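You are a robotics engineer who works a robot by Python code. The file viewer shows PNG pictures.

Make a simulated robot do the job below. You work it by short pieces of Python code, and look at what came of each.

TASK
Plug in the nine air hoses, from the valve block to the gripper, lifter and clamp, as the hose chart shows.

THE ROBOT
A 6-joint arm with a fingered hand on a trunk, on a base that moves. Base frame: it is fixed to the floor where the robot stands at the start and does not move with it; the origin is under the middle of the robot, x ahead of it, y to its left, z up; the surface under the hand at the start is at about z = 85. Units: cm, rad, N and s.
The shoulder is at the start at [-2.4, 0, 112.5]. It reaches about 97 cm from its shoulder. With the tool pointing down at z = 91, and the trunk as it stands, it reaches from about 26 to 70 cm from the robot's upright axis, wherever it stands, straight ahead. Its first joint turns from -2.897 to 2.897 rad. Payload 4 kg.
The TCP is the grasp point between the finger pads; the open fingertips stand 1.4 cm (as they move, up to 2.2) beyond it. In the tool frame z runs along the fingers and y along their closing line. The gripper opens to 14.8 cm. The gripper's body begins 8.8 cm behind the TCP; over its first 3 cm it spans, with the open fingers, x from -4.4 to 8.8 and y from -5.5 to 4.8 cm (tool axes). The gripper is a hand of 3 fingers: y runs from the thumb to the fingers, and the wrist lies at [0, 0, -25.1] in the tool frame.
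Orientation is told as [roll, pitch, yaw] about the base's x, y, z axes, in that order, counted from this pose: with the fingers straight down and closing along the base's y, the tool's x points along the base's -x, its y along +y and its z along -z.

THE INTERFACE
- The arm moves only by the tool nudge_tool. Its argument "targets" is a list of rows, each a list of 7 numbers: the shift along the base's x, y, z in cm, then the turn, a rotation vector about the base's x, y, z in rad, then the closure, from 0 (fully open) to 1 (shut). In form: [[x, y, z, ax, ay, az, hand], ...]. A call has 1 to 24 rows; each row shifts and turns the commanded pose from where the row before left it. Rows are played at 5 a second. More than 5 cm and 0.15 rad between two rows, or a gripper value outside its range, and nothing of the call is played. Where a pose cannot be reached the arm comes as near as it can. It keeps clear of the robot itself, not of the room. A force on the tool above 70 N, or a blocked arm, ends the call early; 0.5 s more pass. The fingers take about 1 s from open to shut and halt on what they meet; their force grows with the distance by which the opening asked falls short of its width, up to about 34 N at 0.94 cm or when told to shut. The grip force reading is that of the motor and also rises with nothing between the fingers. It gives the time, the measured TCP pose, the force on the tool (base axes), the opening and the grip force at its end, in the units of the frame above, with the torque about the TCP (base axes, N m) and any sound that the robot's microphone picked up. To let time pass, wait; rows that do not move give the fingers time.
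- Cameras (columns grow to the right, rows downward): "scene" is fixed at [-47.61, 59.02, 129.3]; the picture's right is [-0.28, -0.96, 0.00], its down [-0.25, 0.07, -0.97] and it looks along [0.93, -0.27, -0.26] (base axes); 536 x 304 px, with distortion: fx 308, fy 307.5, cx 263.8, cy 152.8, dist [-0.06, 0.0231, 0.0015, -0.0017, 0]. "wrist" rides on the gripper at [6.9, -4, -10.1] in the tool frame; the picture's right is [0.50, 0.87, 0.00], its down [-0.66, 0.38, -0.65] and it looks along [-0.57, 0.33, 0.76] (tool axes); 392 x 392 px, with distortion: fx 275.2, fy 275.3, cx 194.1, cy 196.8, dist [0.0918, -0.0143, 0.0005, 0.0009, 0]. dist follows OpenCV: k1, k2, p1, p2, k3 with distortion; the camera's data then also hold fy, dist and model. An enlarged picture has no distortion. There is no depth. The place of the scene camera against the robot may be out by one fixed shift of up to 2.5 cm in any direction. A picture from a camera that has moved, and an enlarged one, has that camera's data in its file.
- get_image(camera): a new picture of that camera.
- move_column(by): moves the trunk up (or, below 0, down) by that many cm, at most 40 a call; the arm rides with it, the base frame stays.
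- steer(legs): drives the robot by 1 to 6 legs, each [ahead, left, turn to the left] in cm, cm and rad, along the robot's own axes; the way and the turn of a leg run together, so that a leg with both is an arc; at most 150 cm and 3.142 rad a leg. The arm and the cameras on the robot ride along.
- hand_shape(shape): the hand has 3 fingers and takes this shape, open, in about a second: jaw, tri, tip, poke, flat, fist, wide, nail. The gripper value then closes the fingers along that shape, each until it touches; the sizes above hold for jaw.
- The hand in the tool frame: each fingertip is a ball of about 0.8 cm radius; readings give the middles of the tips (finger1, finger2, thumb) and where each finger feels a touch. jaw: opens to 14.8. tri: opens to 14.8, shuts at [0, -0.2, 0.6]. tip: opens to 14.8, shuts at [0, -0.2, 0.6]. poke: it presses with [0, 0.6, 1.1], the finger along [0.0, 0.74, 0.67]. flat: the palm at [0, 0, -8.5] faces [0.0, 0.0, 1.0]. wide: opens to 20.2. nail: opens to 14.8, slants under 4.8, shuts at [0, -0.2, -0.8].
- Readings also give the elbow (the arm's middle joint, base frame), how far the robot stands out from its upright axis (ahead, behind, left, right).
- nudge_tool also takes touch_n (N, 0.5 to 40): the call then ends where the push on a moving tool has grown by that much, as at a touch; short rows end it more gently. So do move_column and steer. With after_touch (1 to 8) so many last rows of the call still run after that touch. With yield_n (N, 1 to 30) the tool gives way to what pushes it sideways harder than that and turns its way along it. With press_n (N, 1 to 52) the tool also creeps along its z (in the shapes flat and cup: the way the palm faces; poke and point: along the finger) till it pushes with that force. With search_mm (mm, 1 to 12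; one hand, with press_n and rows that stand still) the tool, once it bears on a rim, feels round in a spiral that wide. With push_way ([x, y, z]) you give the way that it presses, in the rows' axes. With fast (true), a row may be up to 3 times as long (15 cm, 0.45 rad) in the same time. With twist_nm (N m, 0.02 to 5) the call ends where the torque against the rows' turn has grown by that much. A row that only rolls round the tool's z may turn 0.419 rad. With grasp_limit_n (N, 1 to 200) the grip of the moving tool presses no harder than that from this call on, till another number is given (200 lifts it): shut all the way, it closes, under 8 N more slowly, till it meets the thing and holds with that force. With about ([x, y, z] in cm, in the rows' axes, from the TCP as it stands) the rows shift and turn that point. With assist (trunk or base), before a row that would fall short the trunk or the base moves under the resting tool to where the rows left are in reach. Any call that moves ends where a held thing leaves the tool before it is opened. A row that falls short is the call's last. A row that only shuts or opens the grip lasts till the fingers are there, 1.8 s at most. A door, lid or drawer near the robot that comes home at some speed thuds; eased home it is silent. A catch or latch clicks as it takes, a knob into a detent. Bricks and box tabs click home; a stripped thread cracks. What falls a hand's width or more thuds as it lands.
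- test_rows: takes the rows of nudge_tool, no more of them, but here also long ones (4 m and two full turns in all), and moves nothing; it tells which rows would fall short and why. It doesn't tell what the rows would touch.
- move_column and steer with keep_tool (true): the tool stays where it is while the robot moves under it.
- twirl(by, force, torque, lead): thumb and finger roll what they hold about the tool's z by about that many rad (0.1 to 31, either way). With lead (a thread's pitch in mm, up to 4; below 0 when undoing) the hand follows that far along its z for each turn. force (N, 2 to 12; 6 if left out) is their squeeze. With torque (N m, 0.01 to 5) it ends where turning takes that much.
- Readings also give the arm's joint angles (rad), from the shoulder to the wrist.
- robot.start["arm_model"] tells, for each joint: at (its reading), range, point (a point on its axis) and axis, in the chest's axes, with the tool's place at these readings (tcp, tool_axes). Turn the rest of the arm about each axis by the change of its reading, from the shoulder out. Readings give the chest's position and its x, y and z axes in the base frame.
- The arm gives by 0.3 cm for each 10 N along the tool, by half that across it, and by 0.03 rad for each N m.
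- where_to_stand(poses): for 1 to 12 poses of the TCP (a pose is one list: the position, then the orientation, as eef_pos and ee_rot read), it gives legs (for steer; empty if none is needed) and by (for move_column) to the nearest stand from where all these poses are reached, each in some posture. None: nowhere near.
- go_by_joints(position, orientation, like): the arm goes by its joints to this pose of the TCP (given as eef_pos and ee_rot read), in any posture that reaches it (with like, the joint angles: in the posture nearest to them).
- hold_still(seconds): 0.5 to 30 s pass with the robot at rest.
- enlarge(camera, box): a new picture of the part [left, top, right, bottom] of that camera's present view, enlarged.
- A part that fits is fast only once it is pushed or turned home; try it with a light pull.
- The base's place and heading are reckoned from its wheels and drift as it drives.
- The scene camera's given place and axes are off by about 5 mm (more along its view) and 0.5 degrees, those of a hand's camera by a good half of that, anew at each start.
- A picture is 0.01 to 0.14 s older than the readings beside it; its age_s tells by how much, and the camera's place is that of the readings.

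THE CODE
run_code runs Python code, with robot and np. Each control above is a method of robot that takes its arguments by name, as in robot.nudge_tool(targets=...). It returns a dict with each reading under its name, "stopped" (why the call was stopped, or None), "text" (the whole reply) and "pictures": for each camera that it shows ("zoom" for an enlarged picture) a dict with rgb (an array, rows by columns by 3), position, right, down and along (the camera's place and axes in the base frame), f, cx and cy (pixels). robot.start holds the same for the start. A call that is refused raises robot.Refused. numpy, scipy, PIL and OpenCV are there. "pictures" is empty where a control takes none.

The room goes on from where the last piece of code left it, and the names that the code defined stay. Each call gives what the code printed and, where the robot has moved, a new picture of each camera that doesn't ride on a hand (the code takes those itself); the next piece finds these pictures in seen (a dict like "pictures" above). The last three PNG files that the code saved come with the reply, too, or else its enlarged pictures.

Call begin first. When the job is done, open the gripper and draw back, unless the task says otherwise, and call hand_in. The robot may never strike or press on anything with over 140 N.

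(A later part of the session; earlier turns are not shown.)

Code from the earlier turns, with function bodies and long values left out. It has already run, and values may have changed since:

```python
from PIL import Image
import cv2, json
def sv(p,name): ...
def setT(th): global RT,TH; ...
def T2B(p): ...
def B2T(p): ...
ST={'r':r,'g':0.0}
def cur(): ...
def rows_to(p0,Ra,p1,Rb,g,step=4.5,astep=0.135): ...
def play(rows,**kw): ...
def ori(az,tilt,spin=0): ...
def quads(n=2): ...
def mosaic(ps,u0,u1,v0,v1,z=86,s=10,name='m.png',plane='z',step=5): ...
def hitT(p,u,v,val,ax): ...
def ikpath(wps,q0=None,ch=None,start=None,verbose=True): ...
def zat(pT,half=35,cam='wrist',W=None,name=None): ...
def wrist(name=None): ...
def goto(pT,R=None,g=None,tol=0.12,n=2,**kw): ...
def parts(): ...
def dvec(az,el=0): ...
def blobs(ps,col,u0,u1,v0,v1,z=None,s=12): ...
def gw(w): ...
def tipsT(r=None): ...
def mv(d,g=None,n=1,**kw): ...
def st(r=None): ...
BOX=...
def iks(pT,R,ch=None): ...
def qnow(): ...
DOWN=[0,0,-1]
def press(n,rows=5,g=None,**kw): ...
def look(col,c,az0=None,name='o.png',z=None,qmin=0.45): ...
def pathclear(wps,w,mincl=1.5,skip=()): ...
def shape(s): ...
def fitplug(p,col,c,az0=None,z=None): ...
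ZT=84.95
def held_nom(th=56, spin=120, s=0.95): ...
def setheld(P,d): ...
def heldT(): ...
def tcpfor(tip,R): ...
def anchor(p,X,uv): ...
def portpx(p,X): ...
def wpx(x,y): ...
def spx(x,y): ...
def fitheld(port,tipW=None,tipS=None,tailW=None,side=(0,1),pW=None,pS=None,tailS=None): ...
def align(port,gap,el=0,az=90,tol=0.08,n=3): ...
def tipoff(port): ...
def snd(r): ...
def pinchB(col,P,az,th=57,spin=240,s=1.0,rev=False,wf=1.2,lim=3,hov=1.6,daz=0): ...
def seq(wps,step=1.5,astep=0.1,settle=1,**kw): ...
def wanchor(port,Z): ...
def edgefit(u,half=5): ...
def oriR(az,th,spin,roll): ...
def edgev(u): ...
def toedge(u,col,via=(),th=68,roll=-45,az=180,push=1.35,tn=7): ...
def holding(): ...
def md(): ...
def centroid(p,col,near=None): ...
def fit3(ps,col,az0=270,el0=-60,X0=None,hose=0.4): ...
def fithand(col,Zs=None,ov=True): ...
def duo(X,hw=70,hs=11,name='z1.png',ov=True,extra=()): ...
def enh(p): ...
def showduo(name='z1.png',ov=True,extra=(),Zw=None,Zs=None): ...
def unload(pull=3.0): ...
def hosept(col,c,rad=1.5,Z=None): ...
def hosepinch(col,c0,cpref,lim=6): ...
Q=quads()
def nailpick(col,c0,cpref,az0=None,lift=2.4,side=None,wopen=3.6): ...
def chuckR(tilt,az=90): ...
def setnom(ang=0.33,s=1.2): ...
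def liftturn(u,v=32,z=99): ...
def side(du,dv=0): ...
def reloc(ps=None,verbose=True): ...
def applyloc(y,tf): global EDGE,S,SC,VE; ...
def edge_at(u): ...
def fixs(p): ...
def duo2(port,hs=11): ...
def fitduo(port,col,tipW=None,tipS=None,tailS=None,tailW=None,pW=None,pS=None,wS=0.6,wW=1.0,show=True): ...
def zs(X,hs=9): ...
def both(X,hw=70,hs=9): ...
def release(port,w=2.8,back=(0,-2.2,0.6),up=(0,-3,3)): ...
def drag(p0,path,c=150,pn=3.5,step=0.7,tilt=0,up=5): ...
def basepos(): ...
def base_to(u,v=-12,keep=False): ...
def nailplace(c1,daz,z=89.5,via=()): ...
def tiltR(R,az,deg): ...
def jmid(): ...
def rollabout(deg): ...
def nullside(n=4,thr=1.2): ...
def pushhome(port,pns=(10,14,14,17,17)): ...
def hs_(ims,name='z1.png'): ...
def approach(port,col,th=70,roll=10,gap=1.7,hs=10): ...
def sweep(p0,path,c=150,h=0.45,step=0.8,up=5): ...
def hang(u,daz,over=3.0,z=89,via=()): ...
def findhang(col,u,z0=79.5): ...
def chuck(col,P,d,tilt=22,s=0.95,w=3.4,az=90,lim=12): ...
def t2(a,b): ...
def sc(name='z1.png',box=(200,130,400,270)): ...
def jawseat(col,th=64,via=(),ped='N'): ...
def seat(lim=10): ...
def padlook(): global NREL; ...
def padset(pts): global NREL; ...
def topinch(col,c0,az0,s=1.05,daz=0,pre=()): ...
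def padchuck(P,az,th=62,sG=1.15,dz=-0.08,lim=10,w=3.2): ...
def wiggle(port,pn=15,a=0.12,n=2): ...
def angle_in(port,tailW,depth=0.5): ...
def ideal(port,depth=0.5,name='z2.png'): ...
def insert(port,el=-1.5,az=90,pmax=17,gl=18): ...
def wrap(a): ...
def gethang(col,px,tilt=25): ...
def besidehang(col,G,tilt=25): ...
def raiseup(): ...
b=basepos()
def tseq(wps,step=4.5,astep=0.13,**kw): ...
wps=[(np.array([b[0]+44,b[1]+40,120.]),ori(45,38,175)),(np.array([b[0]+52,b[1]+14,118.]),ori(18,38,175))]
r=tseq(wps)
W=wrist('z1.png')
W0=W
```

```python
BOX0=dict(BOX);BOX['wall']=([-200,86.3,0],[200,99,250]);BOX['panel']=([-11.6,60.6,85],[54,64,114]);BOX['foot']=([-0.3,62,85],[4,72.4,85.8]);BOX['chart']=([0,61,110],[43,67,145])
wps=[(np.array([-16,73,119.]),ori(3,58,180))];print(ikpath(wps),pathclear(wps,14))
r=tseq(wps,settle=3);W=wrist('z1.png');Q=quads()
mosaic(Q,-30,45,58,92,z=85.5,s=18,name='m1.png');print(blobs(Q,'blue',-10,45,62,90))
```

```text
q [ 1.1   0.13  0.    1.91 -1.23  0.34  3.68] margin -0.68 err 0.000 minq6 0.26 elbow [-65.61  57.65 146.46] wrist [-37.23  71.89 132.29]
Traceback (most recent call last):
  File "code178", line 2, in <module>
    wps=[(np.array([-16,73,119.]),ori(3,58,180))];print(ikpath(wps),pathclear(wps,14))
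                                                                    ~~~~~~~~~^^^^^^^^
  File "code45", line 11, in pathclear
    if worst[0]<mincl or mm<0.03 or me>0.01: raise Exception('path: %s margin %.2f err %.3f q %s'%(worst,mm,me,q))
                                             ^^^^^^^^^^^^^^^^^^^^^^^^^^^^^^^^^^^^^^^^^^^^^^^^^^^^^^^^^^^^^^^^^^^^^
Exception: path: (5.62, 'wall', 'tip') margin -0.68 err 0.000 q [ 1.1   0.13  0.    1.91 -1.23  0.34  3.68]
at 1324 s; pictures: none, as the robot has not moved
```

```python
wps=[(np.array([-15,72,119.]),ori(12,54,150))];print(ikpath(wps),pathclear(wps,14))
r=tseq(wps,settle=3);W=wrist('z1.png');Q=quads()
mosaic(Q,-30,45,58,92,z=85.5,s=18,name='m1.png');print(blobs(Q,'blue',-10,45,62,90))
```

```text
q [ 1.22  0.13  0.    1.88 -0.44  0.17  2.23] margin 0.64 err 0.000 minq6 0.17 elbow [-65.19  56.74 146.61] wrist [-34.83  67.78 133.74]
(array([ 1.22,  0.13,  0.  ,  1.88, -0.44,  0.17,  2.23]), np.float64(0.6429792178736111), np.float64(7.753312799299182e-05), np.float64(0.174374081180476)) (5.77, 'wall', 'tip')
[(np.float64(2.51), np.float64(83.52)), (np.float64(2.38), np.float64(78.72)), (np.float64(32.52), np.float64(75.22))]
at 1325 s; pictures: scene, z1.png, m1.png
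```

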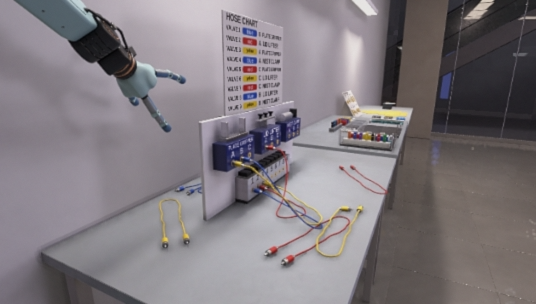

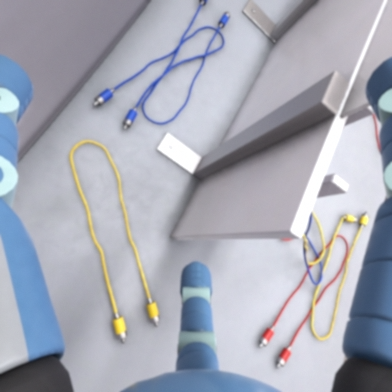

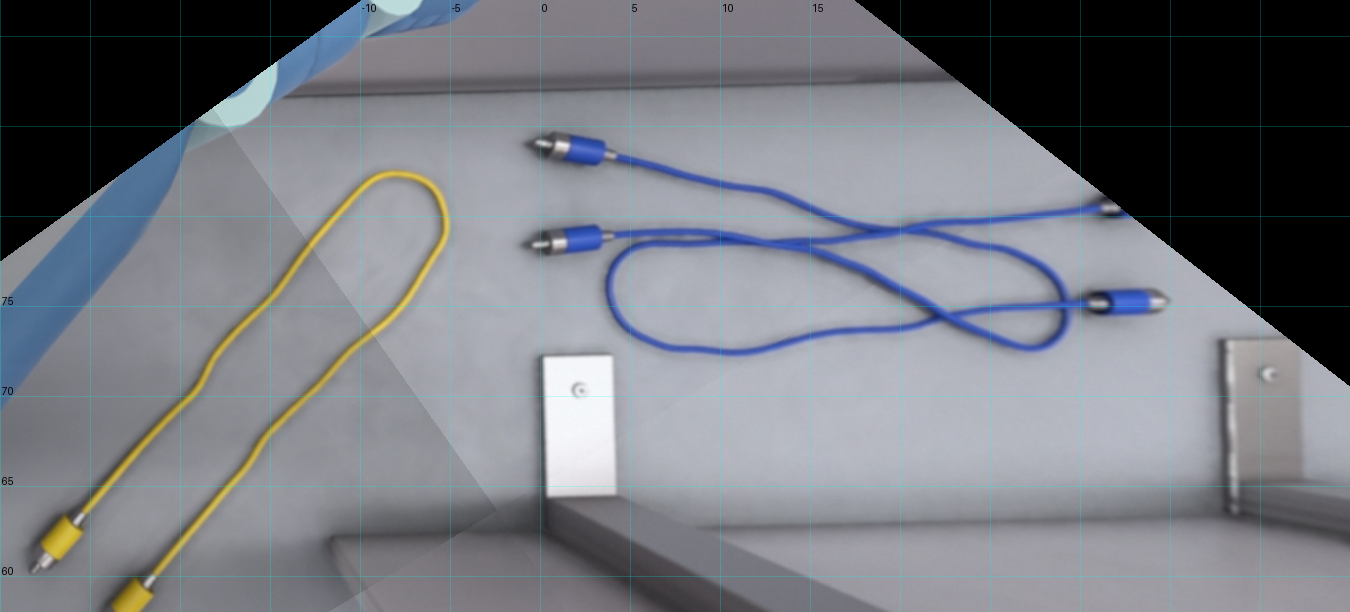

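```python
Z=zat([20,77,85.2],38,W=W);Z2=zat([8,78,85.2],38,W=W)
Image.fromarray(np.hstack([cv2.resize(np.asarray(enh(z)['rgb']).astype(np.uint8),None,fx=2,fy=2,interpolation=cv2.INTER_CUBIC) for z in (Z,Z2)])).save('z2.png')
```

```text
at 1325 s; pictures: z2.png
```

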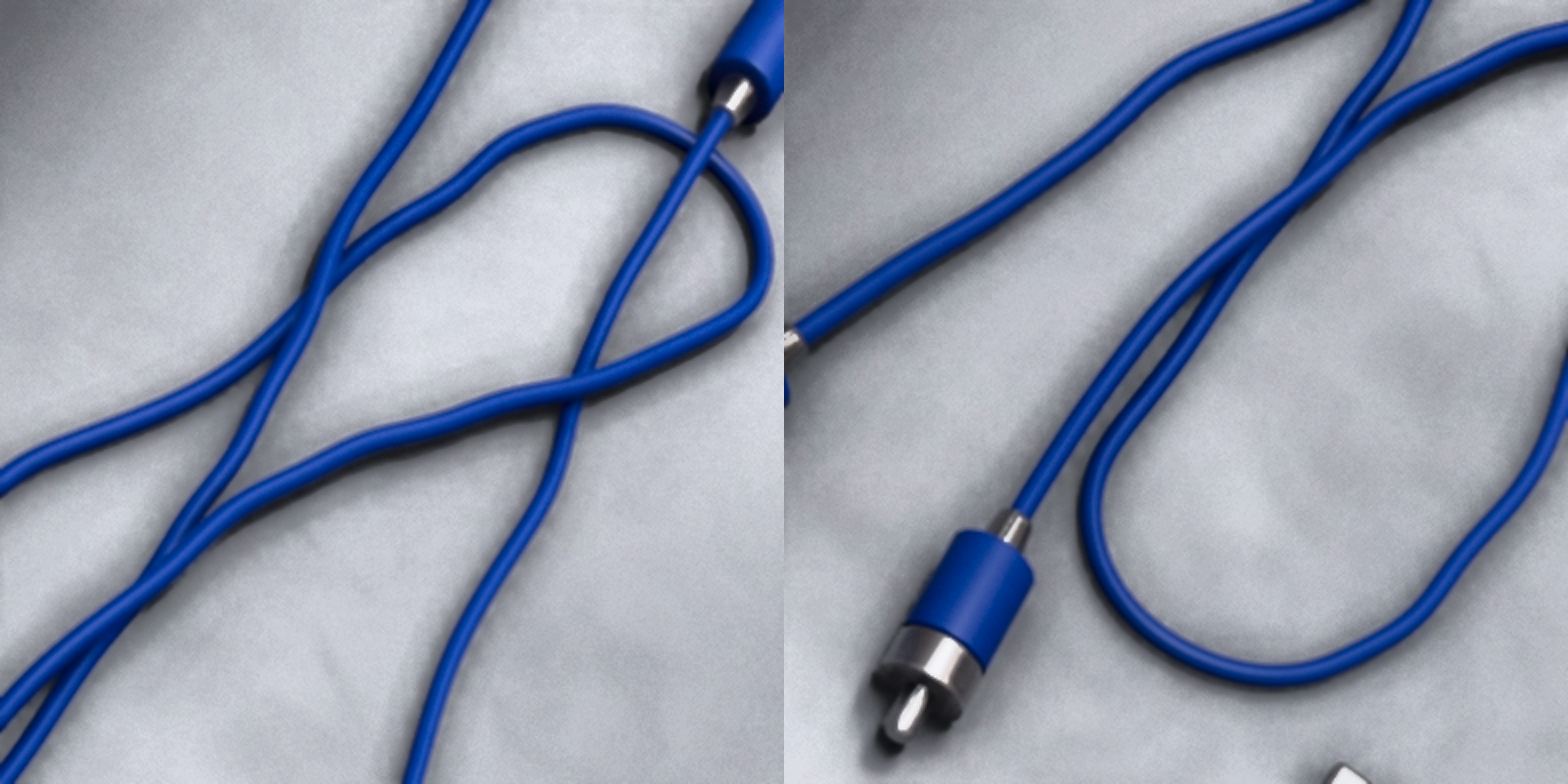

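```python
r=tseq([(np.array([-24,62,108.]),ori(30,25,200)),(np.array([-25,58,98.]),ori(100,0,180))]);print(qnow())
base_to(-71,56,keep=True);print(ST['r']['stands out'])
P,az,c=nailpick('yellow',(-22.6,58.7),100,az0=228);print(az,c,qnow())
r=nailplace((-25,42),wrap(265-az),z=88)
r=tseq([(np.array([-15,70,116.]),ori(14,45,160))],settle=3);mv([0,0,0],g=0,n=4);W=wrist('z2.png')
```

```text
[1.45 0.44 0.   1.81 0.19 0.88 0.39]
base [-71.3   55.97] 0.869 None
[26.0, 28.9, 34.3, 54.1]
plug yellow [-21.9   59.68  85.68] az -131.0 q 0.97
STOPPED stopped in row 6: the force on the tool changed by as much as was asked; the commanded pose now lies on the row's line, as far along as the tool got
touch z [85.77 85.86 85.82] [None, [-1.69, 1.23, 0.01], None]
T [-22.46  58.53  87.14] F [-0.18  0.78  0.  ] w 1.81 ff 3.4 tips [[1.33, 0.79, -0.74], [-1.25, 0.73, -0.89], [-0.01, -1.98, -0.74]] touch [[1.05, 0.28, -0.8], [-1.16, 0.06, -0.78], [-0.06, -1.36, -0.83]] | None []
-130.98816122407595 79.01183877592405 [1.51 0.65 0.   1.86 0.25 0.64 0.62]
STOPPED stopped in row 5: the force on the tool changed by as much as was asked; the commanded pose now lies on the row's line, as far along as the tool got
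at 1360 s; pictures: scene, z1.png, z2.png
```

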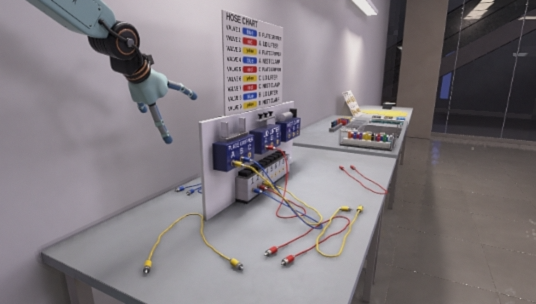

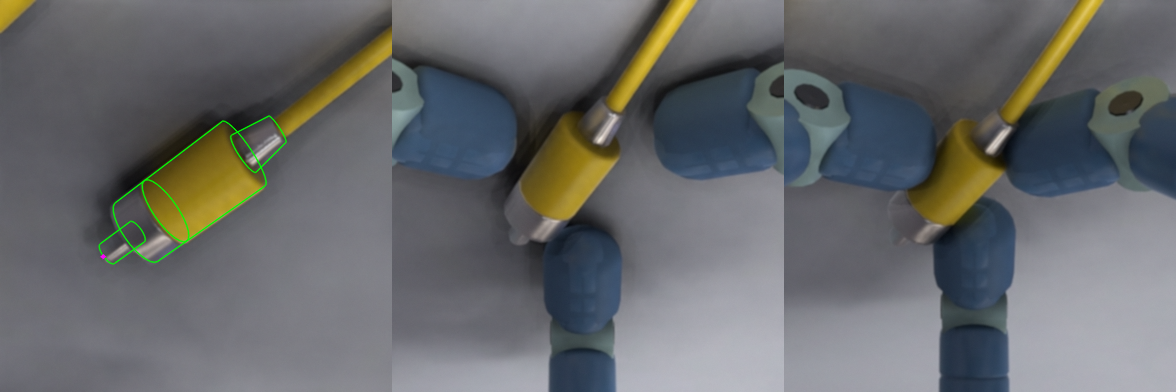

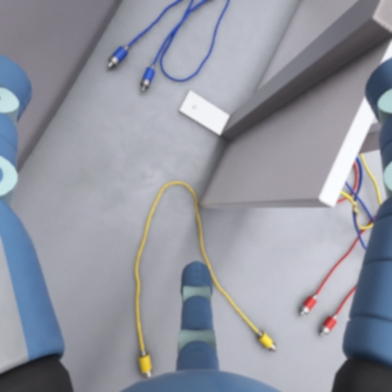

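```python
Pb,azb=look('blue',(2.3,79),183,name='z1.png',z=85.68)
r=tseq([(np.array([-22,68,104.]),ori(60,10,150)),(np.array([-20,70,102.]),ori(150,0,180)),(np.array([-16,74,99.]),ori(6,20,0))]);mv([0,0,0],g=gw(0.7),n=5,grasp_limit_n=5);print(qnow())
R=ori(azb-180,27,0);m=np.array(ST['r']['fingertips'])[[0,2]].mean(0);G=Pb+dvec(azb)*1.5;X=G+[0,0,1.05]-B2T(R@m)
wps=[(X+[-3,0,6],R),(X+[0,0,2.2],R)];print(ikpath(wps+[(X,R),(X+[-14,-2,0],R)]),pathclear(wps,1));r=tseq(wps,settle=3);print(tipsT())
Z=zat(G,70);sv(Z,'z2.png')
```

```text
plug blue [ 3.09 78.83 85.68] az -173.8 q 0.93
[ 1.25  0.46  0.    1.74  0.08  0.56 -0.81]
  q [ 1.24  0.9   0.    1.17  0.01  0.57 -0.75] margin 0.90 err 0.000 minq6 0.54 elbow [-41.86  67.64 129.22] wrist [-11.87  77.47 114.63]
  q [ 1.25  1.05  0.    0.99  0.01  0.6  -0.76] margin 0.90 err 0.000 minq6 0.54 elbow [-39.31  67.61 124.42] wrist [ -8.87  77.47 110.83]
  q [ 1.24  1.08  0.    0.99  0.01  0.57 -0.75] margin 0.90 err 0.000 minq6 0.54 elbow [-38.9   67.76 123.23] wrist [ -8.87  77.47 108.63]
  q [ 1.18  0.74  0.    1.7  -0.12  0.2  -0.57] margin 0.87 err 0.000 minq6 0.20 elbow [-45.82  68.5  133.81] wrist [-22.87  75.47 108.63]
(array([ 1.18,  0.74,  0.  ,  1.7 , -0.12,  0.2 , -0.57]), np.float64(0.8671759356804358), np.float64(4.103809654212716e-05), np.float64(0.19927241057861717)) (3.06, 'wall', 'pip')
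[[ 1.5  79.7  88.88]
 [ 3.1  78.75 89.61]
 [ 1.65 77.82 88.85]]
at 1371 s; pictures: scene, z1.png, z2.png
```

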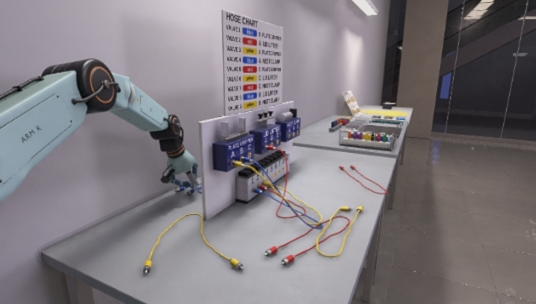

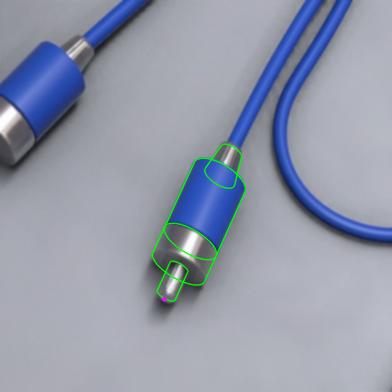

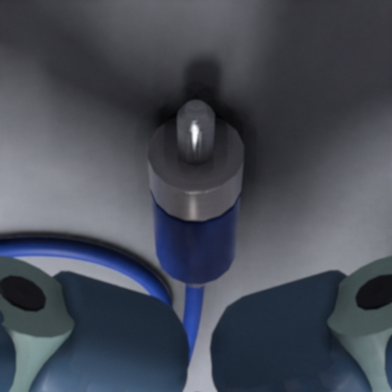

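```python
r=mv([0,0,-2.6],n=10,touch_n=2);st();print(tipsT())
dv=dvec(azb)*0.7
r=play([list(T2B(dv))+[0,0,0,ST['g']]]*18,press_n=3,push_way=DOWN);st();print(tipsT())
r=mv([0,0,3],n=3);sv(zat(tipsT().mean(0)-[0,0,3],110),'z2.png');sc('z1.png',(120,150,260,260))
```

```text
STOPPED stopped in row 9: the force on the tool changed by as much as was asked; the commanded pose now lies on the row's line, as far along as the tool got
T [ 2.53 78.74 86.67] F [-0.14  0.15  0.7 ] w 0.71 ff 0.1 tips [[0.95, 0.59, -0.78], [-1.04, 0.45, -0.76], [0.07, -1.07, -0.78]] touch [[0.67, -0.07, -0.07], None, [0.55, -0.61, -0.05]] | stopped in row 9: the force on the tool changed by as much as was asked; the commanded pose now lies on the row's line, as far along as the tool got []
[[ 1.6  79.63 87.12]
 [ 3.2  78.68 87.86]
 [ 1.75 77.76 87.1 ]]
T [-9.96 77.41 86.01] F [ 0.05 -0.5  -0.3 ] w 0.69 ff 0.2 tips [[0.95, 0.59, -0.78], [-1.04, 0.45, -0.76], [0.07, -1.2, -0.81]] touch None | None []
[[-10.89  78.3   86.46]
 [ -9.29  77.36  87.2 ]
 [-10.8   76.31  86.43]]
at 1378 s; pictures: scene, z2.png, z1.png
```

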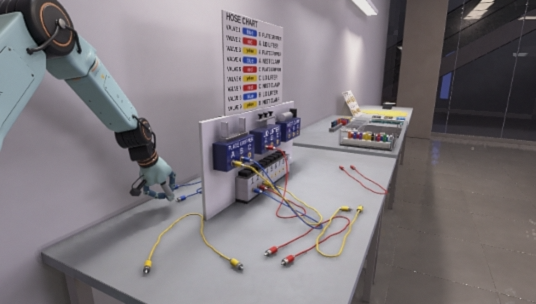

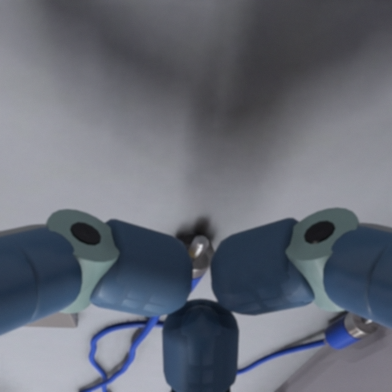

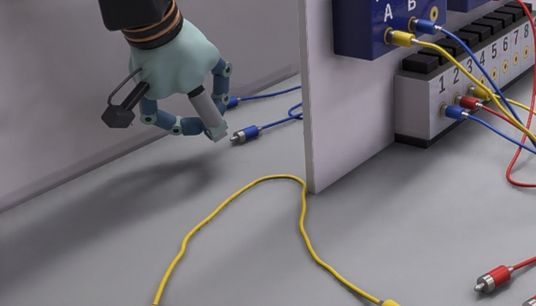

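```python
r=tseq([(np.array([-11,77,94.]),ori(6,15,0))]);mv([0,0,0],g=gw(8),n=4);r=tseq([(np.array([-9,77,94.]),ori(200,0,180))],settle=3)
W=wrist('z2.png');bl=blobs([W],'blue',-15,5,70,86);print(bl)
c0=min(bl,key=lambda q:np.hypot(q[0]+7,q[1]-78))
P,az,c=nailpick('blue',c0,215,az0=186);print(az,c,qnow())
```

```text
[(np.float64(-3.29), np.float64(77.29))]
Traceback (most recent call last):
  File "code184", line 4, in <module>
    P,az,c=nailpick('blue',c0,215,az0=186);print(az,c,qnow())
           ~~~~~~~~^^^^^^^^^^^^^^^^^^^^^^^
  File "code83", line 4, in nailpick
    pathclear([(X+[0,0,4],R),(X,R)],8)
    ~~~~~~~~~^^^^^^^^^^^^^^^^^^^^^^^^^
  File "code45", line 11, in pathclear
    if worst[0]<mincl or mm<0.03 or me>0.01: raise Exception('path: %s margin %.2f err %.3f q %s'%(worst,mm,me,q))
                                             ^^^^^^^^^^^^^^^^^^^^^^^^^^^^^^^^^^^^^^^^^^^^^^^^^^^^^^^^^^^^^^^^^^^^^
Exception: path: (3.51, 'wall', 'wrist') margin 0.17 err 0.014 q [ 1.29  1.3   0.    0.34  0.14  1.46 -1.34]
at 1382 s; pictures: scene, z2.png
```

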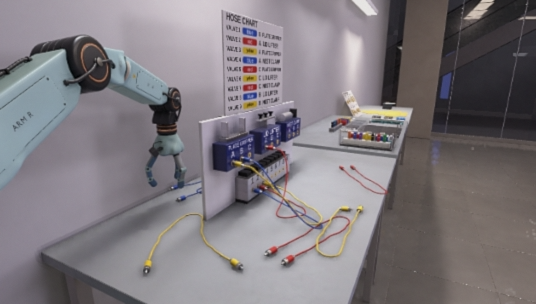

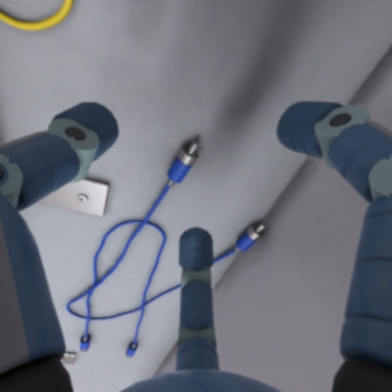

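```python
def slide(col,c0,az0,L,pn=4,tilt=22):
    Pb,azb=look(col,c0,az0,name=None,z=85.68)
    R=ori(azb-180,tilt,0);shape('tri');mv([0,0,0],g=gw(0.9),n=5,grasp_limit_n=5)
    m=np.array(ST['r']['fingertips'])[[0,2]].mean(0);G=Pb+dvec(azb)*1.1;X=G+[0,0,1.05]-B2T(R@m)
    wps=[(X+[-2,0,5],R),(X+[0,0,1.5],R)];print(pathclear(wps,1));r=tseq(wps,settle=2);goto(X+[0,0,1.2],R)
    r=mv([0,0,-1.8],n=8,touch_n=2);press(pn,rows=5);st()
    n=int(L/0.5);r=play([list(T2B(dvec(azb)*0.5))+[0,0,0,ST['g']]]*n,press_n=pn,push_way=DOWN);st()
    r=mv([0,0,4],n=3);mv([0,0,0],g=gw(8),n=4);return G+dvec(azb)*L
G=slide('blue',c0,190,9)
r=tseq([(np.array([G[0],G[1],95.]),ori(200,0,180))],settle=3)
W=wrist('z2.png');bl=blobs([W],'blue',-20,5,70,86);print(bl,G)
```

```text
plug blue [-2.74 77.22 85.68] az 170.0 q 0.95
(1.78, 'wall', 'wrist')
STOPPED stopped in row 5: the force on the tool changed by as much as was asked; the commanded pose now lies on the row's line, as far along as the tool got
T [-3.55 77.12 87.47] F [-0.14 -0.21  0.98] w 0.91 ff 0.1 tips [[1.06, 0.6, 0.5], [-1.12, 0.64, 0.53], [0.05, -1.24, 0.6]] touch [[1.08, 0.04, 1.15], None, [0.39, -0.95, 1.1]] | None []
T [-12.51  78.8   87.32] F [ 0.55 -0.44  3.7 ] w 0.85 ff 0.0 tips [[1.07, 0.75, 0.63], [-1.12, 0.64, 0.53], [0.05, -1.24, 0.6]] touch [[1.03, 0.19, 1.02], None, [0.36, -0.91, 0.81]] | None []
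[(np.float64(-11.9), np.float64(78.78))] [-12.68  78.98  85.68]
at 1402 s; pictures: scene, z2.png
```

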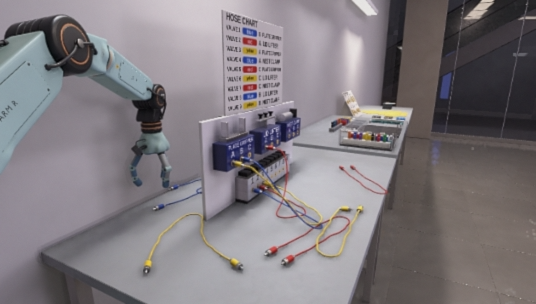

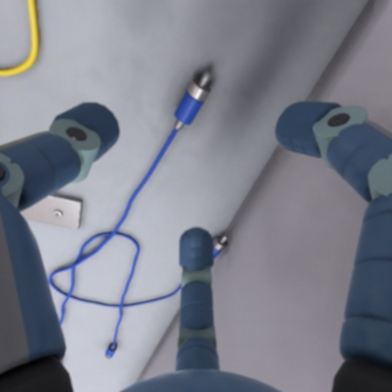

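```python
P,az,c=nailpick('blue',bl[0],215,az0=170);print(az,c,qnow())
wps=[(np.array([-22,76,90.]),ori(c,0,180)),(np.array([-34,72,94.]),ori(c+15,0,180))];print(ikpath(wps),pathclear(wps,2));r=tseq(wps,step=1.8,astep=0.1);st()
sc('z2.png',(110,130,260,260))
```

```text
plug blue [-11.33  78.65  85.68] az 169.2 q 0.97
STOPPED stopped in row 8: the force on the tool changed by as much as was asked; the commanded pose now lies on the row's line, as far along as the tool got
touch z [85.77 85.77 85.75] [[1.89, 0.87, 0.06], [-1.91, 1.03, 0.01], None]
T [-12.52  79.62  87.13] F [ 0.35 -0.22  0.2 ] w 1.95 ff 3.1 tips [[1.48, 0.75, -0.77], [-1.5, 0.78, -0.8], [0.0, -1.86, -0.8]] touch [[1.1, 0.26, -0.82], [-1.31, 0.06, -0.86], [0.02, -1.28, -0.79]] | None []
169.1605832929185 199.1605832929185 [ 1.2   0.94  0.    1.16  0.17  1.   -1.05]
  q [ 1.2   0.65  0.    1.65  0.19  0.8  -1.09] margin 0.92 err 0.000 minq6 0.80 elbow [-47.98  67.48 136.55] wrist [-22.    76.   115.07]
  q [ 1.18  0.33  0.    2.1   0.22  0.67 -1.37] margin 0.47 err 0.000 minq6 0.67 elbow [-57.37  64.63 143.74] wrist [-34.    72.   119.07]
(array([ 1.18,  0.33,  0.  ,  2.1 ,  0.22,  0.67, -1.37]), np.float64(0.46937540838309655), np.float64(2.907097609109197e-05), np.float64(0.6749459124574366)) (1.8, 'wall', 'wrist')
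T [-34.11  71.84  94.02] F [-0.23 -0.49  0.7 ] w 1.96 ff 3.6 tips [[1.48, 0.75, -0.77], [-1.36, 0.78, -0.85], [0.0, -1.86, -0.8]] touch [[1.12, 0.27, -0.73], [-1.45, 0.09, -0.88], [-0.02, -1.35, -0.89]] | None []
at 1418 s; pictures: scene, z1.png, z2.png
```

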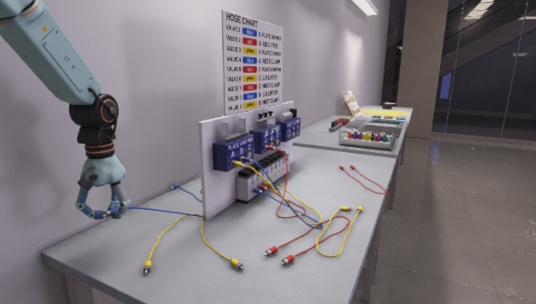

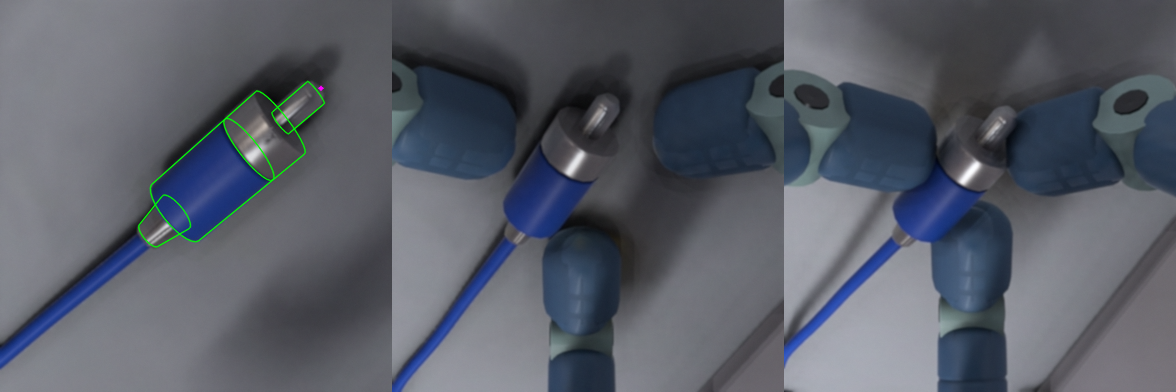

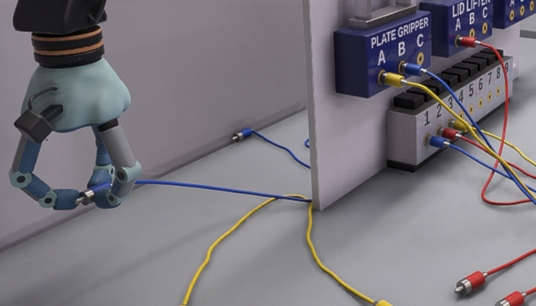

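```python
wps=[(np.array([-29,73,104.]),ori(c,0,180)),(np.array([-26,73,116.]),ori(c-5,0,180))];print(ikpath(wps),pathclear(wps,2));r=tseq(wps,step=1.8,astep=0.1,settle=3);st()
W=wrist('z1.png');sc('z2.png',(110,110,270,270))
```

```text
q [ 1.24  0.28  0.    1.82  0.17  1.   -1.09] margin 0.52 err 0.000 minq6 0.75 elbow [-58.53  63.32 144.65] wrist [-28.99  73.   129.07]
  q [ 1.29  0.26  0.    1.5   0.15  1.35 -1.  ] margin 0.52 err 0.000 minq6 0.75 elbow [-58.87  62.4  145.04] wrist [-25.99  73.   141.07]
(array([ 1.29,  0.26,  0.  ,  1.5 ,  0.15,  1.35, -1.  ]), np.float64(0.5208309693180309), np.float64(6.5986642915533516e-06), np.float64(0.7514438913642704)) (7.8, 'wall', 'wrist')
T [-25.9   73.02 116.07] F [ 0.14 -0.24 -0.32] w 1.96 ff 3.2 tips [[1.48, 0.75, -0.77], [-1.36, 0.78, -0.85], [0.0, -1.86, -0.8]] touch [[1.1, 0.32, -0.83], [-1.35, 0.19, -0.95], [0.05, -1.27, -1.01]] | None []
at 1422 s; pictures: scene, z1.png, z2.png
```

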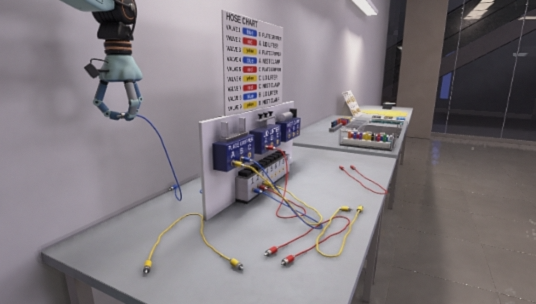

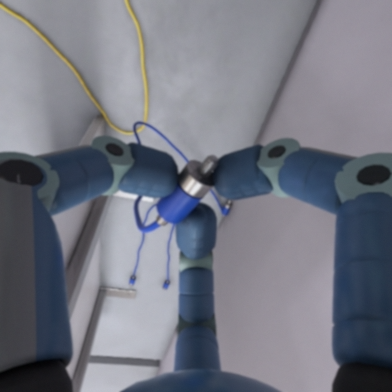

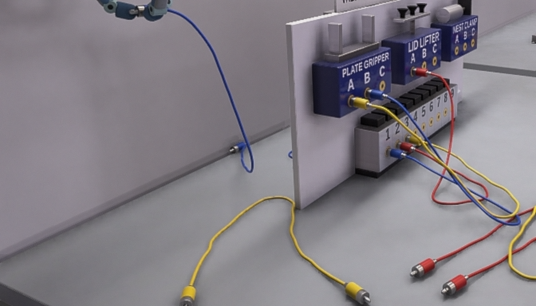

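```python
wps=[(np.array([-24,74,132.]),ori(14,30,0)),(np.array([-24,73,145.]),ori(14,52,0)),(np.array([-27,70,155.]),ori(14,62,0))]
print(ikpath(wps),pathclear(wps,2));r=tseq(wps,step=1.5,astep=0.07,settle=4);st()
sc('z2.png',(40,0,300,280))
```

```text
q [ 1.31 -0.02  0.    1.48  0.1   1.11 -0.96] margin 0.70 err 0.000 minq6 1.11 elbow [-68.43  59.51 147.69] wrist [-36.16  70.96 153.71]
  q [ 1.35 -0.17  0.    1.45  0.09  0.92 -0.97] margin 0.70 err 0.000 minq6 0.92 elbow [-73.92  57.88 147.94] wrist [-43.16  68.22 160.44]
  q [ 1.48 -0.24  0.    1.32  0.2   0.96 -1.08] margin 0.70 err 0.000 minq6 0.92 elbow [-76.69  57.77 147.65] wrist [-48.48  64.64 166.77]
(array([ 1.48, -0.24,  0.  ,  1.32,  0.2 ,  0.96, -1.08]), np.float64(0.6950945944934439), np.float64(4.550065767917209e-06), np.float64(0.924359886083584)) (8.14, 'wall', 'wrist')
STOPPED stopped in row 15: the held thing left the tool; the commanded pose is now the measured one
SHORT by 20.692869131369893
T [-24.11  73.77 134.86] F [-0.28  0.01  0.3 ] w 0.64 ff 0.0 tips [[0.89, 0.53, -0.77], [-0.84, 0.48, -0.82], [0.0, -1.16, -0.77]] touch None | stopped in row 15: the held thing left the tool; the commanded pose is now the measured one []
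at 1426 s; pictures: scene, z2.png
```

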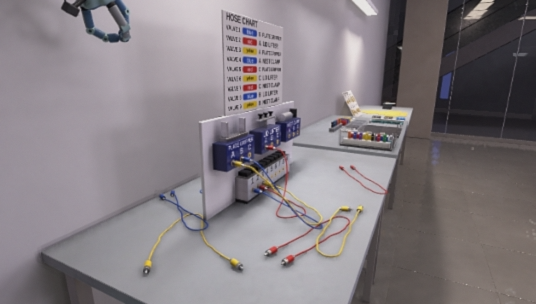

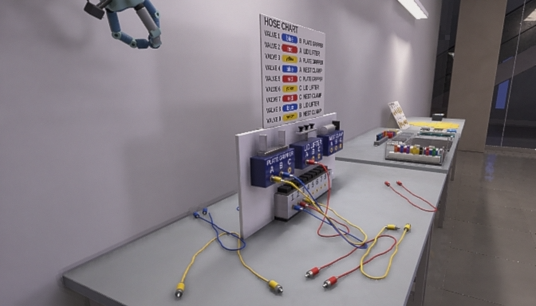

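```python
mv([0,0,0],g=0,n=4)
r=tseq([(np.array([-22,72,120.]),ori(14,10,0)),(np.array([-20,71,116.]),ori(110,0,180)),(np.array([-18,72,114.]),ori(14,42,165))],settle=3)
W=wrist('z1.png');Q=quads();mosaic(Q,-45,30,40,92,z=85.5,s=16,name='m1.png');print(blobs(Q,'blue',-40,45,50,90),blobs(Q,'yellow',-45,-10,35,90))
```

```text
[(np.float64(-6.33), np.float64(84.86)), (np.float64(-0.02), np.float64(80.9))] [(np.float64(-25.55), np.float64(41.53))]
at 1436 s; pictures: scene, z1.png, m1.png
```

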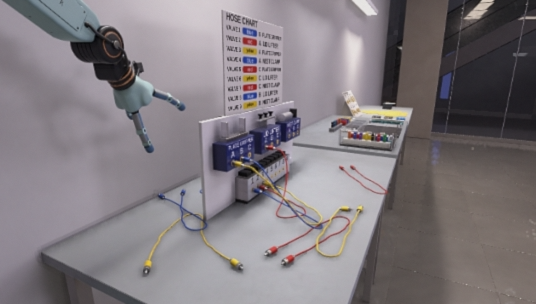

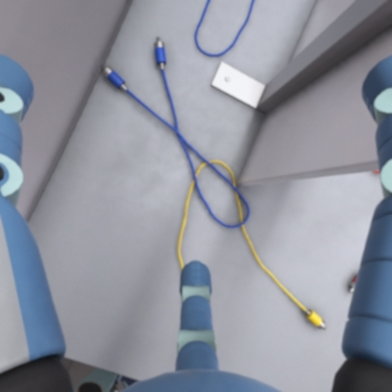

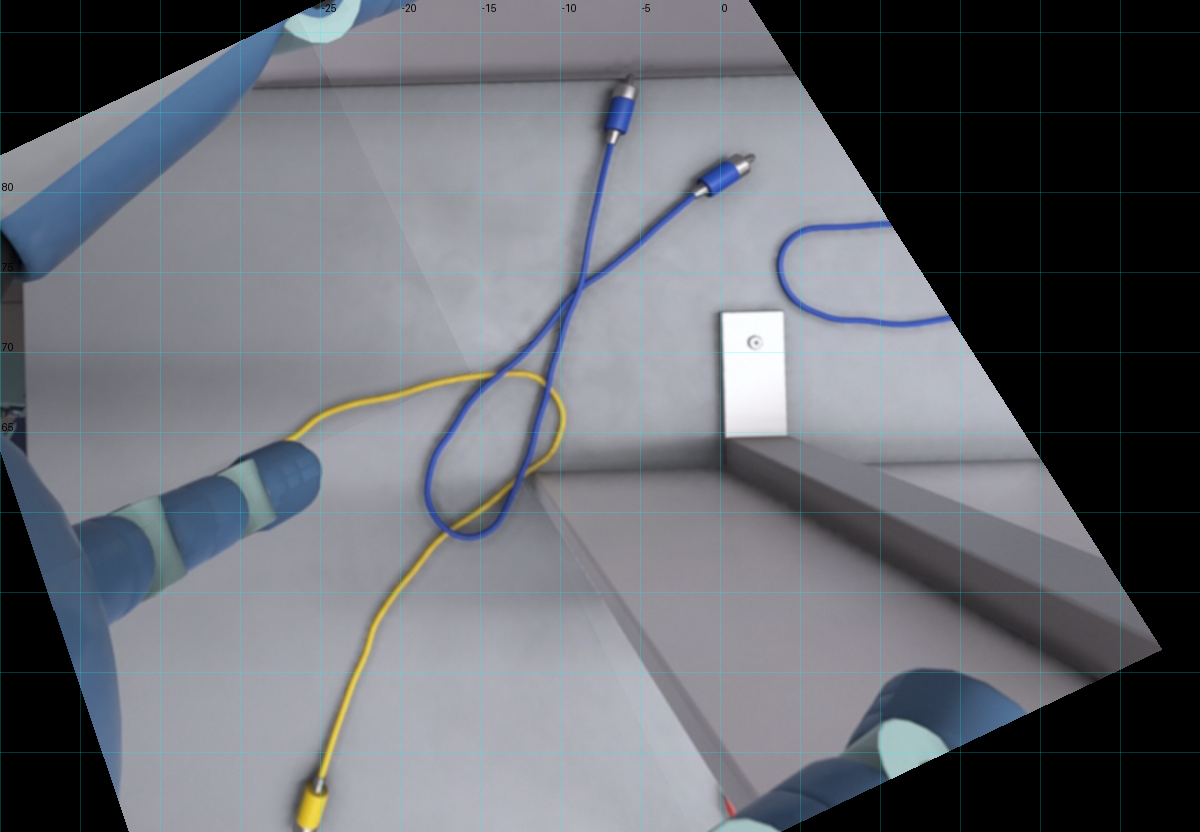

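```python
r=tseq([(np.array([-26,64,106.]),ori(60,10,170)),(np.array([-32,60,98.]),ori(130,0,180))],settle=2)
W=wrist();bl=blobs([W],'yellow',-44,-28,52,68);print(bl)
P,az,c=nailpick('yellow',bl[0],170,az0=200);print(az,c,qnow())
r=nailplace((-35.5,78),wrap(170-az),z=88);sc('z2.png',(100,150,280,290))
```

```text
[(np.float64(-35.75), np.float64(58.28))]
plug yellow [-34.75  59.08  85.68] az -138.6 q 0.97
STOPPED stopped in row 8: the force on the tool changed by as much as was asked; the commanded pose now lies on the row's line, as far along as the tool got
touch z [85.9  85.98 85.84] [[1.7, 1.2, -0.07], None, None]
T [-35.48  57.83  87.01] F [-0.48  0.51  0.3 ] w 1.66 ff 5.5 tips [[1.4, 0.77, -0.88], [-1.21, 0.61, -0.84], [0.04, -1.56, -0.91]] touch [[1.13, 0.6, -0.93], [-0.63, 0.68, -0.92], [0.46, -1.18, -0.89]] | None []
-138.5988845429136 191.4011154570864 [ 1.49  0.43  0.    2.31  0.38  0.41 -1.47]
Traceback (most recent call last):
  File "code190", line 4, in <module>
    r=nailplace((-35.5,78),wrap(170-az),z=88);sc('z2.png',(100,150,280,290))
  File "code94", line 12, in nailplace
    pathclear(wps,7,mincl=1);r=seq(wps,step=1.8,astep=0.1)
    ~~~~~~~~~^^^^^^^^^^^^^^^
  File "code45", line 11, in pathclear
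    if worst[0]<mincl or mm<0.03 or me>0.01: raise Exception('path: %s margin %.2f err %.3f q %s'%(worst,mm,me,q))
                                             ^^^^^^^^^^^^^^^^^^^^^^^^^^^^^^^^^^^^^^^^^^^^^^^^^^^^^^^^^^^^^^^^^^^^^
Exception: path: (0.33, 'wall', 'cam') margin 0.25 err 0.000 q [1.01 0.52 0.   2.06 0.27 0.5  0.03]
at 1452 s; pictures: scene, z1.png
```

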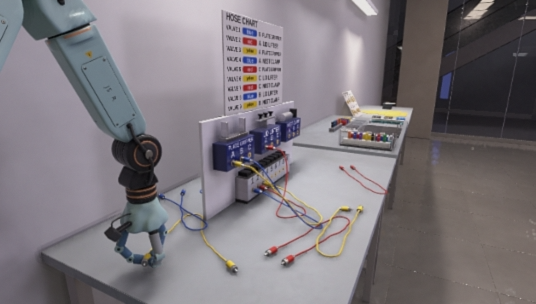

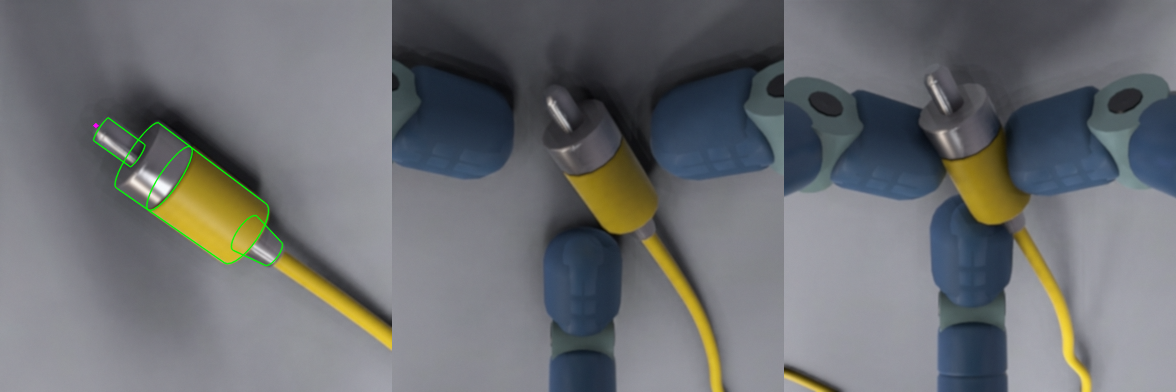

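```python
r=nailplace((-35.5,76),wrap(160-az),z=88);a=sc(None,(100,150,280,290))['rgb']
r=tseq([(np.array([-30,62,100.]),ori(150,0,180))]);base_to(-71.5,38);print(B2T(cur()[0]))
mv([0,0,0],n=2);W=wrist();bl=blobs([W],'yellow',-40,-15,35,55);print(bl)
P,az,c=nailpick('yellow',bl[0],190,az0=255);print(az,c,qnow())
r=nailplace((-35,24.5),wrap(245-az),z=88);hs_([a,sc(None,(100,150,280,290))['rgb']],'z2.png')
```

```text
STOPPED stopped in row 5: the force on the tool changed by as much as was asked; the commanded pose now lies on the row's line, as far along as the tool got
base [-72.06  37.98] 0.865 None
[-30.53  43.78 100.06]
[(np.float64(-27.18), np.float64(42.92))]
plug yellow [-26.9   43.95  85.68] az -113.9 q 0.96
STOPPED stopped in row 7: the force on the tool changed by as much as was asked; the commanded pose now lies on the row's line, as far along as the tool got
touch z [85.79 85.87 85.76] [[2.02, 0.77, 0.11], None, None]
T [-26.99  42.54  86.95] F [ 1.02  0.81 -0.3 ] w 2.24 ff 4.0 tips [[1.5, 0.85, -0.92], [-1.57, 0.76, -0.92], [0.0, -1.96, -0.88]] touch [[1.01, 0.52, -0.97], [-0.87, 0.82, -0.96], [0.51, -1.62, -0.9]] | None []
-113.89798075170904 216.10201924829096 [ 1.45  0.57  0.    2.01  0.28  0.56 -1.76]
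at 1488 s; pictures: scene, z1.png, z2.png
```

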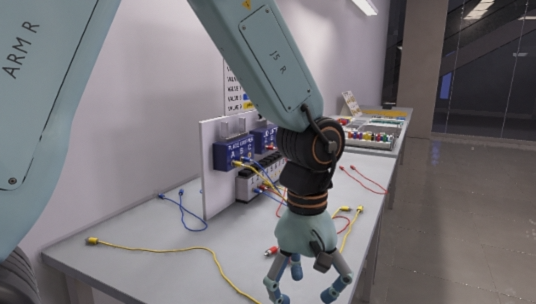

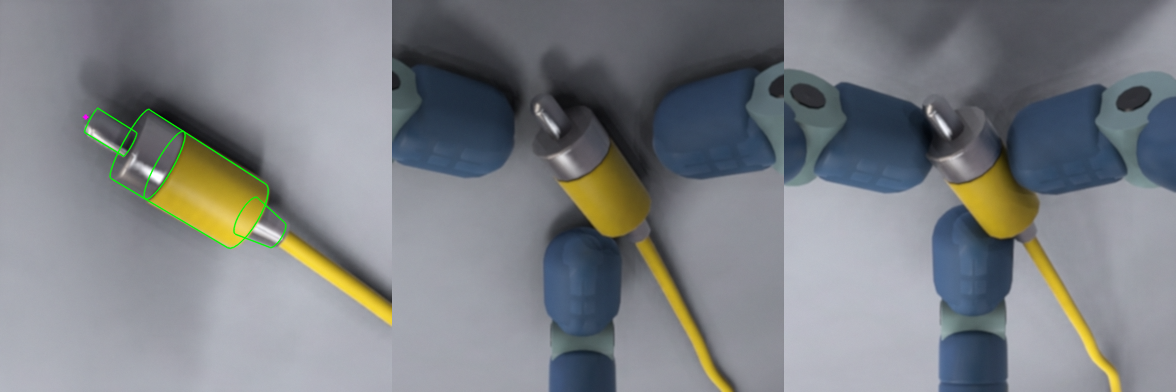

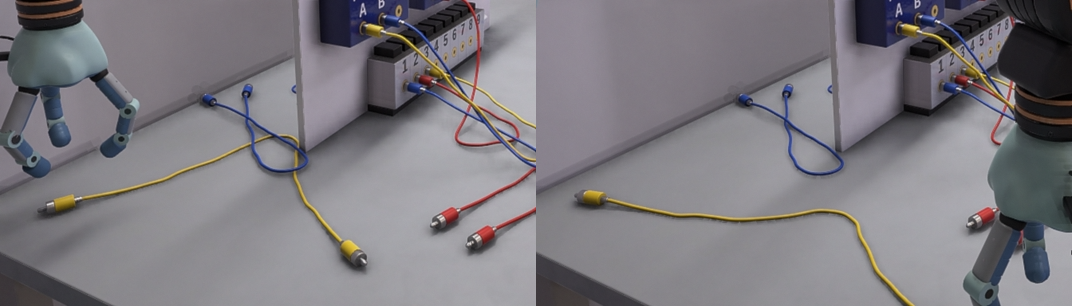

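```python
r=tseq([(np.array([-26,40,106.]),ori(150,0,180)),(np.array([-22,52,114.]),ori(25,32,165))]);mv([0,0,0],g=0,n=5);base_to(-71.5,46,keep=True)
W=wrist('z1.png');Q=quads();mosaic(Q,-47,15,18,90,z=85.3,s=14,name='m1.png');print(blobs(Q,'blue',-40,10,50,90),blobs(Q,'yellow',-45,-10,18,90),blobs(Q,'red',-45,-10,18,90))
```

```text
base [-71.4   45.62] 0.864 None
[] [(np.float64(-35.22), np.float64(24.62))] [(np.float64(-16.69), np.float64(37.01)), (np.float64(-18.05), np.float64(32.04))]
at 1498 s; pictures: scene, z1.png, m1.png
```

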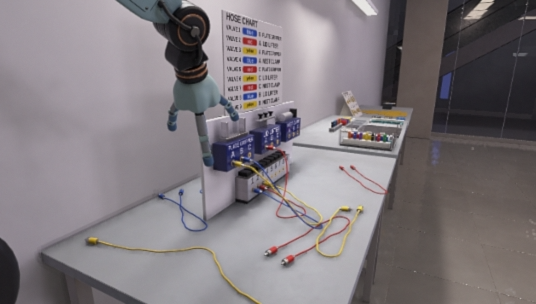

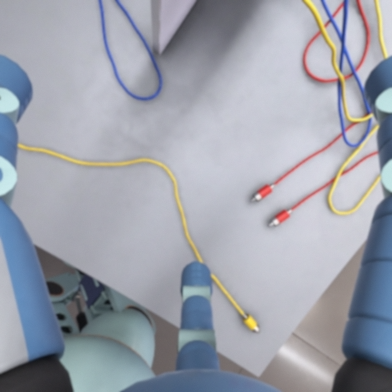

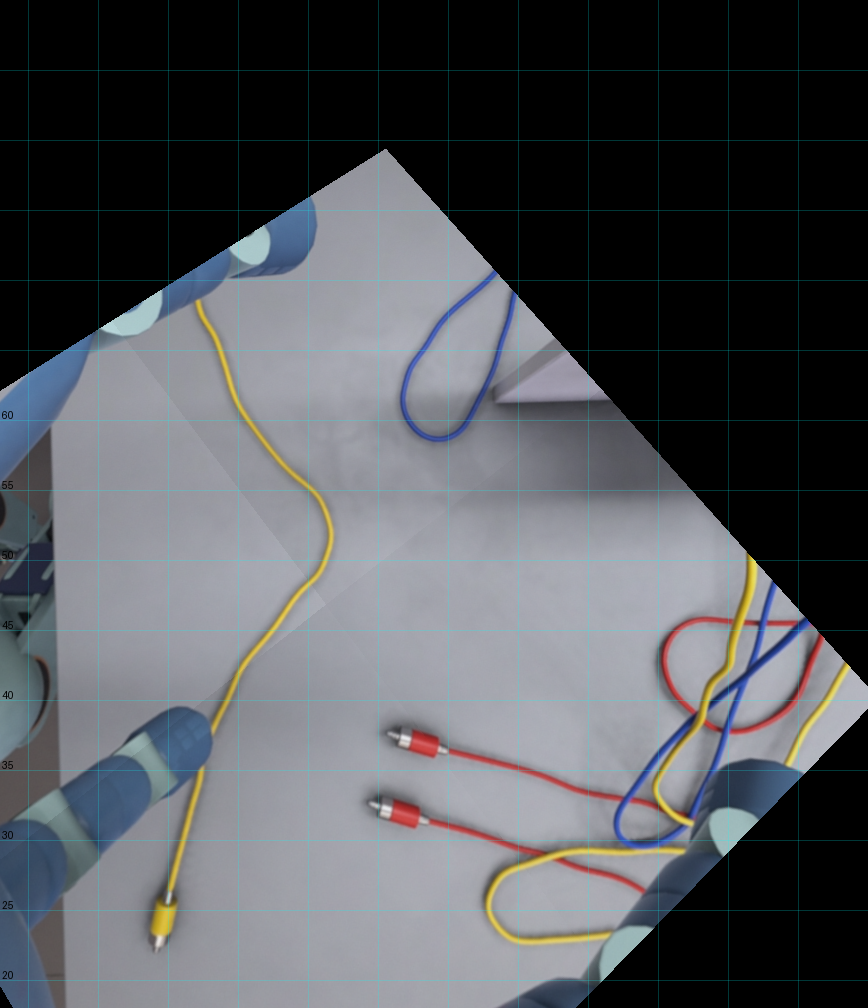

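```python
BOX['panel']=([-11.8,61,85],[54,64,114])
def hook(p0,path,R,pn=3,step=0.8,pre=(),up=5,mincl=1.0):
    shape('tri');mv([0,0,0],g=gw(0.3),n=6,grasp_limit_n=5)
    ft=np.array(ST['r']['fingertips'])@R.T@RT;low=ft[ft[:,2]<ft[:,2].min()+0.2].mean(0)
    X=np.array([p0[0],p0[1],ZT+0.8])-low
    wps=list(pre)+[(X+[0,0,7],R),(X+[0,0,1.3],R)];print(pathclear(wps+[(X+[b[0]-p0[0],b[1]-p0[1],0],R) for b in path],0.5,mincl=mincl))
    tseq(wps,settle=2);goto(X+[0,0,1.1],R,tol=0.2)
    r=mv([0,0,-1.5],n=7,touch_n=2.5);press(pn,rows=4);print('tips',tipsT())
    rows=[];a=np.array(p0,float)
    for b in path:
        b=np.array(b,float);n=int(np.ceil(np.linalg.norm(b-a)/step));rows+=[list(T2B([*((b-a)/n),0]))+[0,0,0,ST['g']]]*n;a=b
    r=play(rows,press_n=pn,push_way=DOWN);st()
    if up: mv([0,0,up],n=3)
for sp in (60,300): print(sp,iks(np.array([-15.5,61.5,87]),ori(0,20,sp)),iks(np.array([-26,26,87]),ori(0,20,sp)))
hook((-16.2,61.5),[(-17,57),(-19,47),(-24.5,39),(-26.5,27)],ori(0,20,60),pre=[(np.array([-23,58,102.]),ori(0,20,100))])
sc('z2.png',(120,160,320,304))
```

```text
60 [array([1.24, 0.67, 0.  , 1.81, 0.02, 0.29, 0.38])] [array([ 2.05,  0.62,  0.  ,  2.18,  1.27,  0.28, -1.62]), array([ 2.04,  0.62,  0.  ,  2.18, -1.87, -0.28,  1.52])]
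300 [array([ 1.24,  0.67,  0.  ,  1.81,  0.02,  0.29, -1.72])] [array([2.05, 0.62, 0.  , 2.18, 1.27, 0.28, 2.57]), array([ 2.04,  0.62,  0.  ,  2.18, -1.87, -0.28, -0.58])]
(1.94, 'panel', 'dip')
STOPPED stopped in row 7: the force on the tool changed by as much as was asked; the commanded pose now lies on the row's line, as far along as the tool got
tips [[-14.74  62.24  86.31]
 [-14.82  60.68  86.33]
 [-16.15  61.49  85.95]]
T [-26.09  26.85  86.86] F [-0.32  1.07  2.1 ] w 0.24 ff 0.0 tips [[0.81, 0.55, 0.61], [-0.75, 0.49, 0.57], [-0.06, -0.91, 0.58]] touch [None, None, [-0.14, -0.93, 1.48]] | None []
at 1525 s; pictures: scene, z2.png
```

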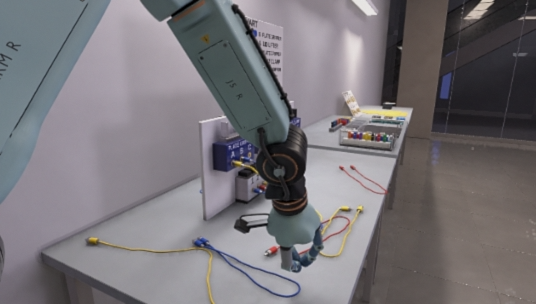

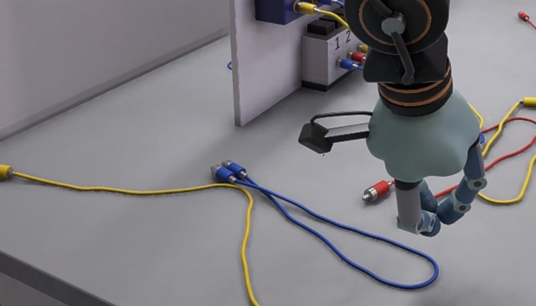

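```python
r=tseq([(np.array([-25,45,104.]),ori(5,20,60)),(np.array([-22,60,108.]),ori(10,25,60))]);base_to(-71.3,56,keep=True)
r=tseq([(np.array([-12,74,104.]),ori(10,30,20))],settle=3);mv([0,0,0],g=gw(10),n=4);W=wrist('z1.png');Q=quads();mosaic(Q,-15,25,60,90,z=85.15,s=20,name='m1.png')
```

```text
base [-71.15  55.97] 0.864 None
at 1533 s; pictures: scene, z1.png, m1.png
```

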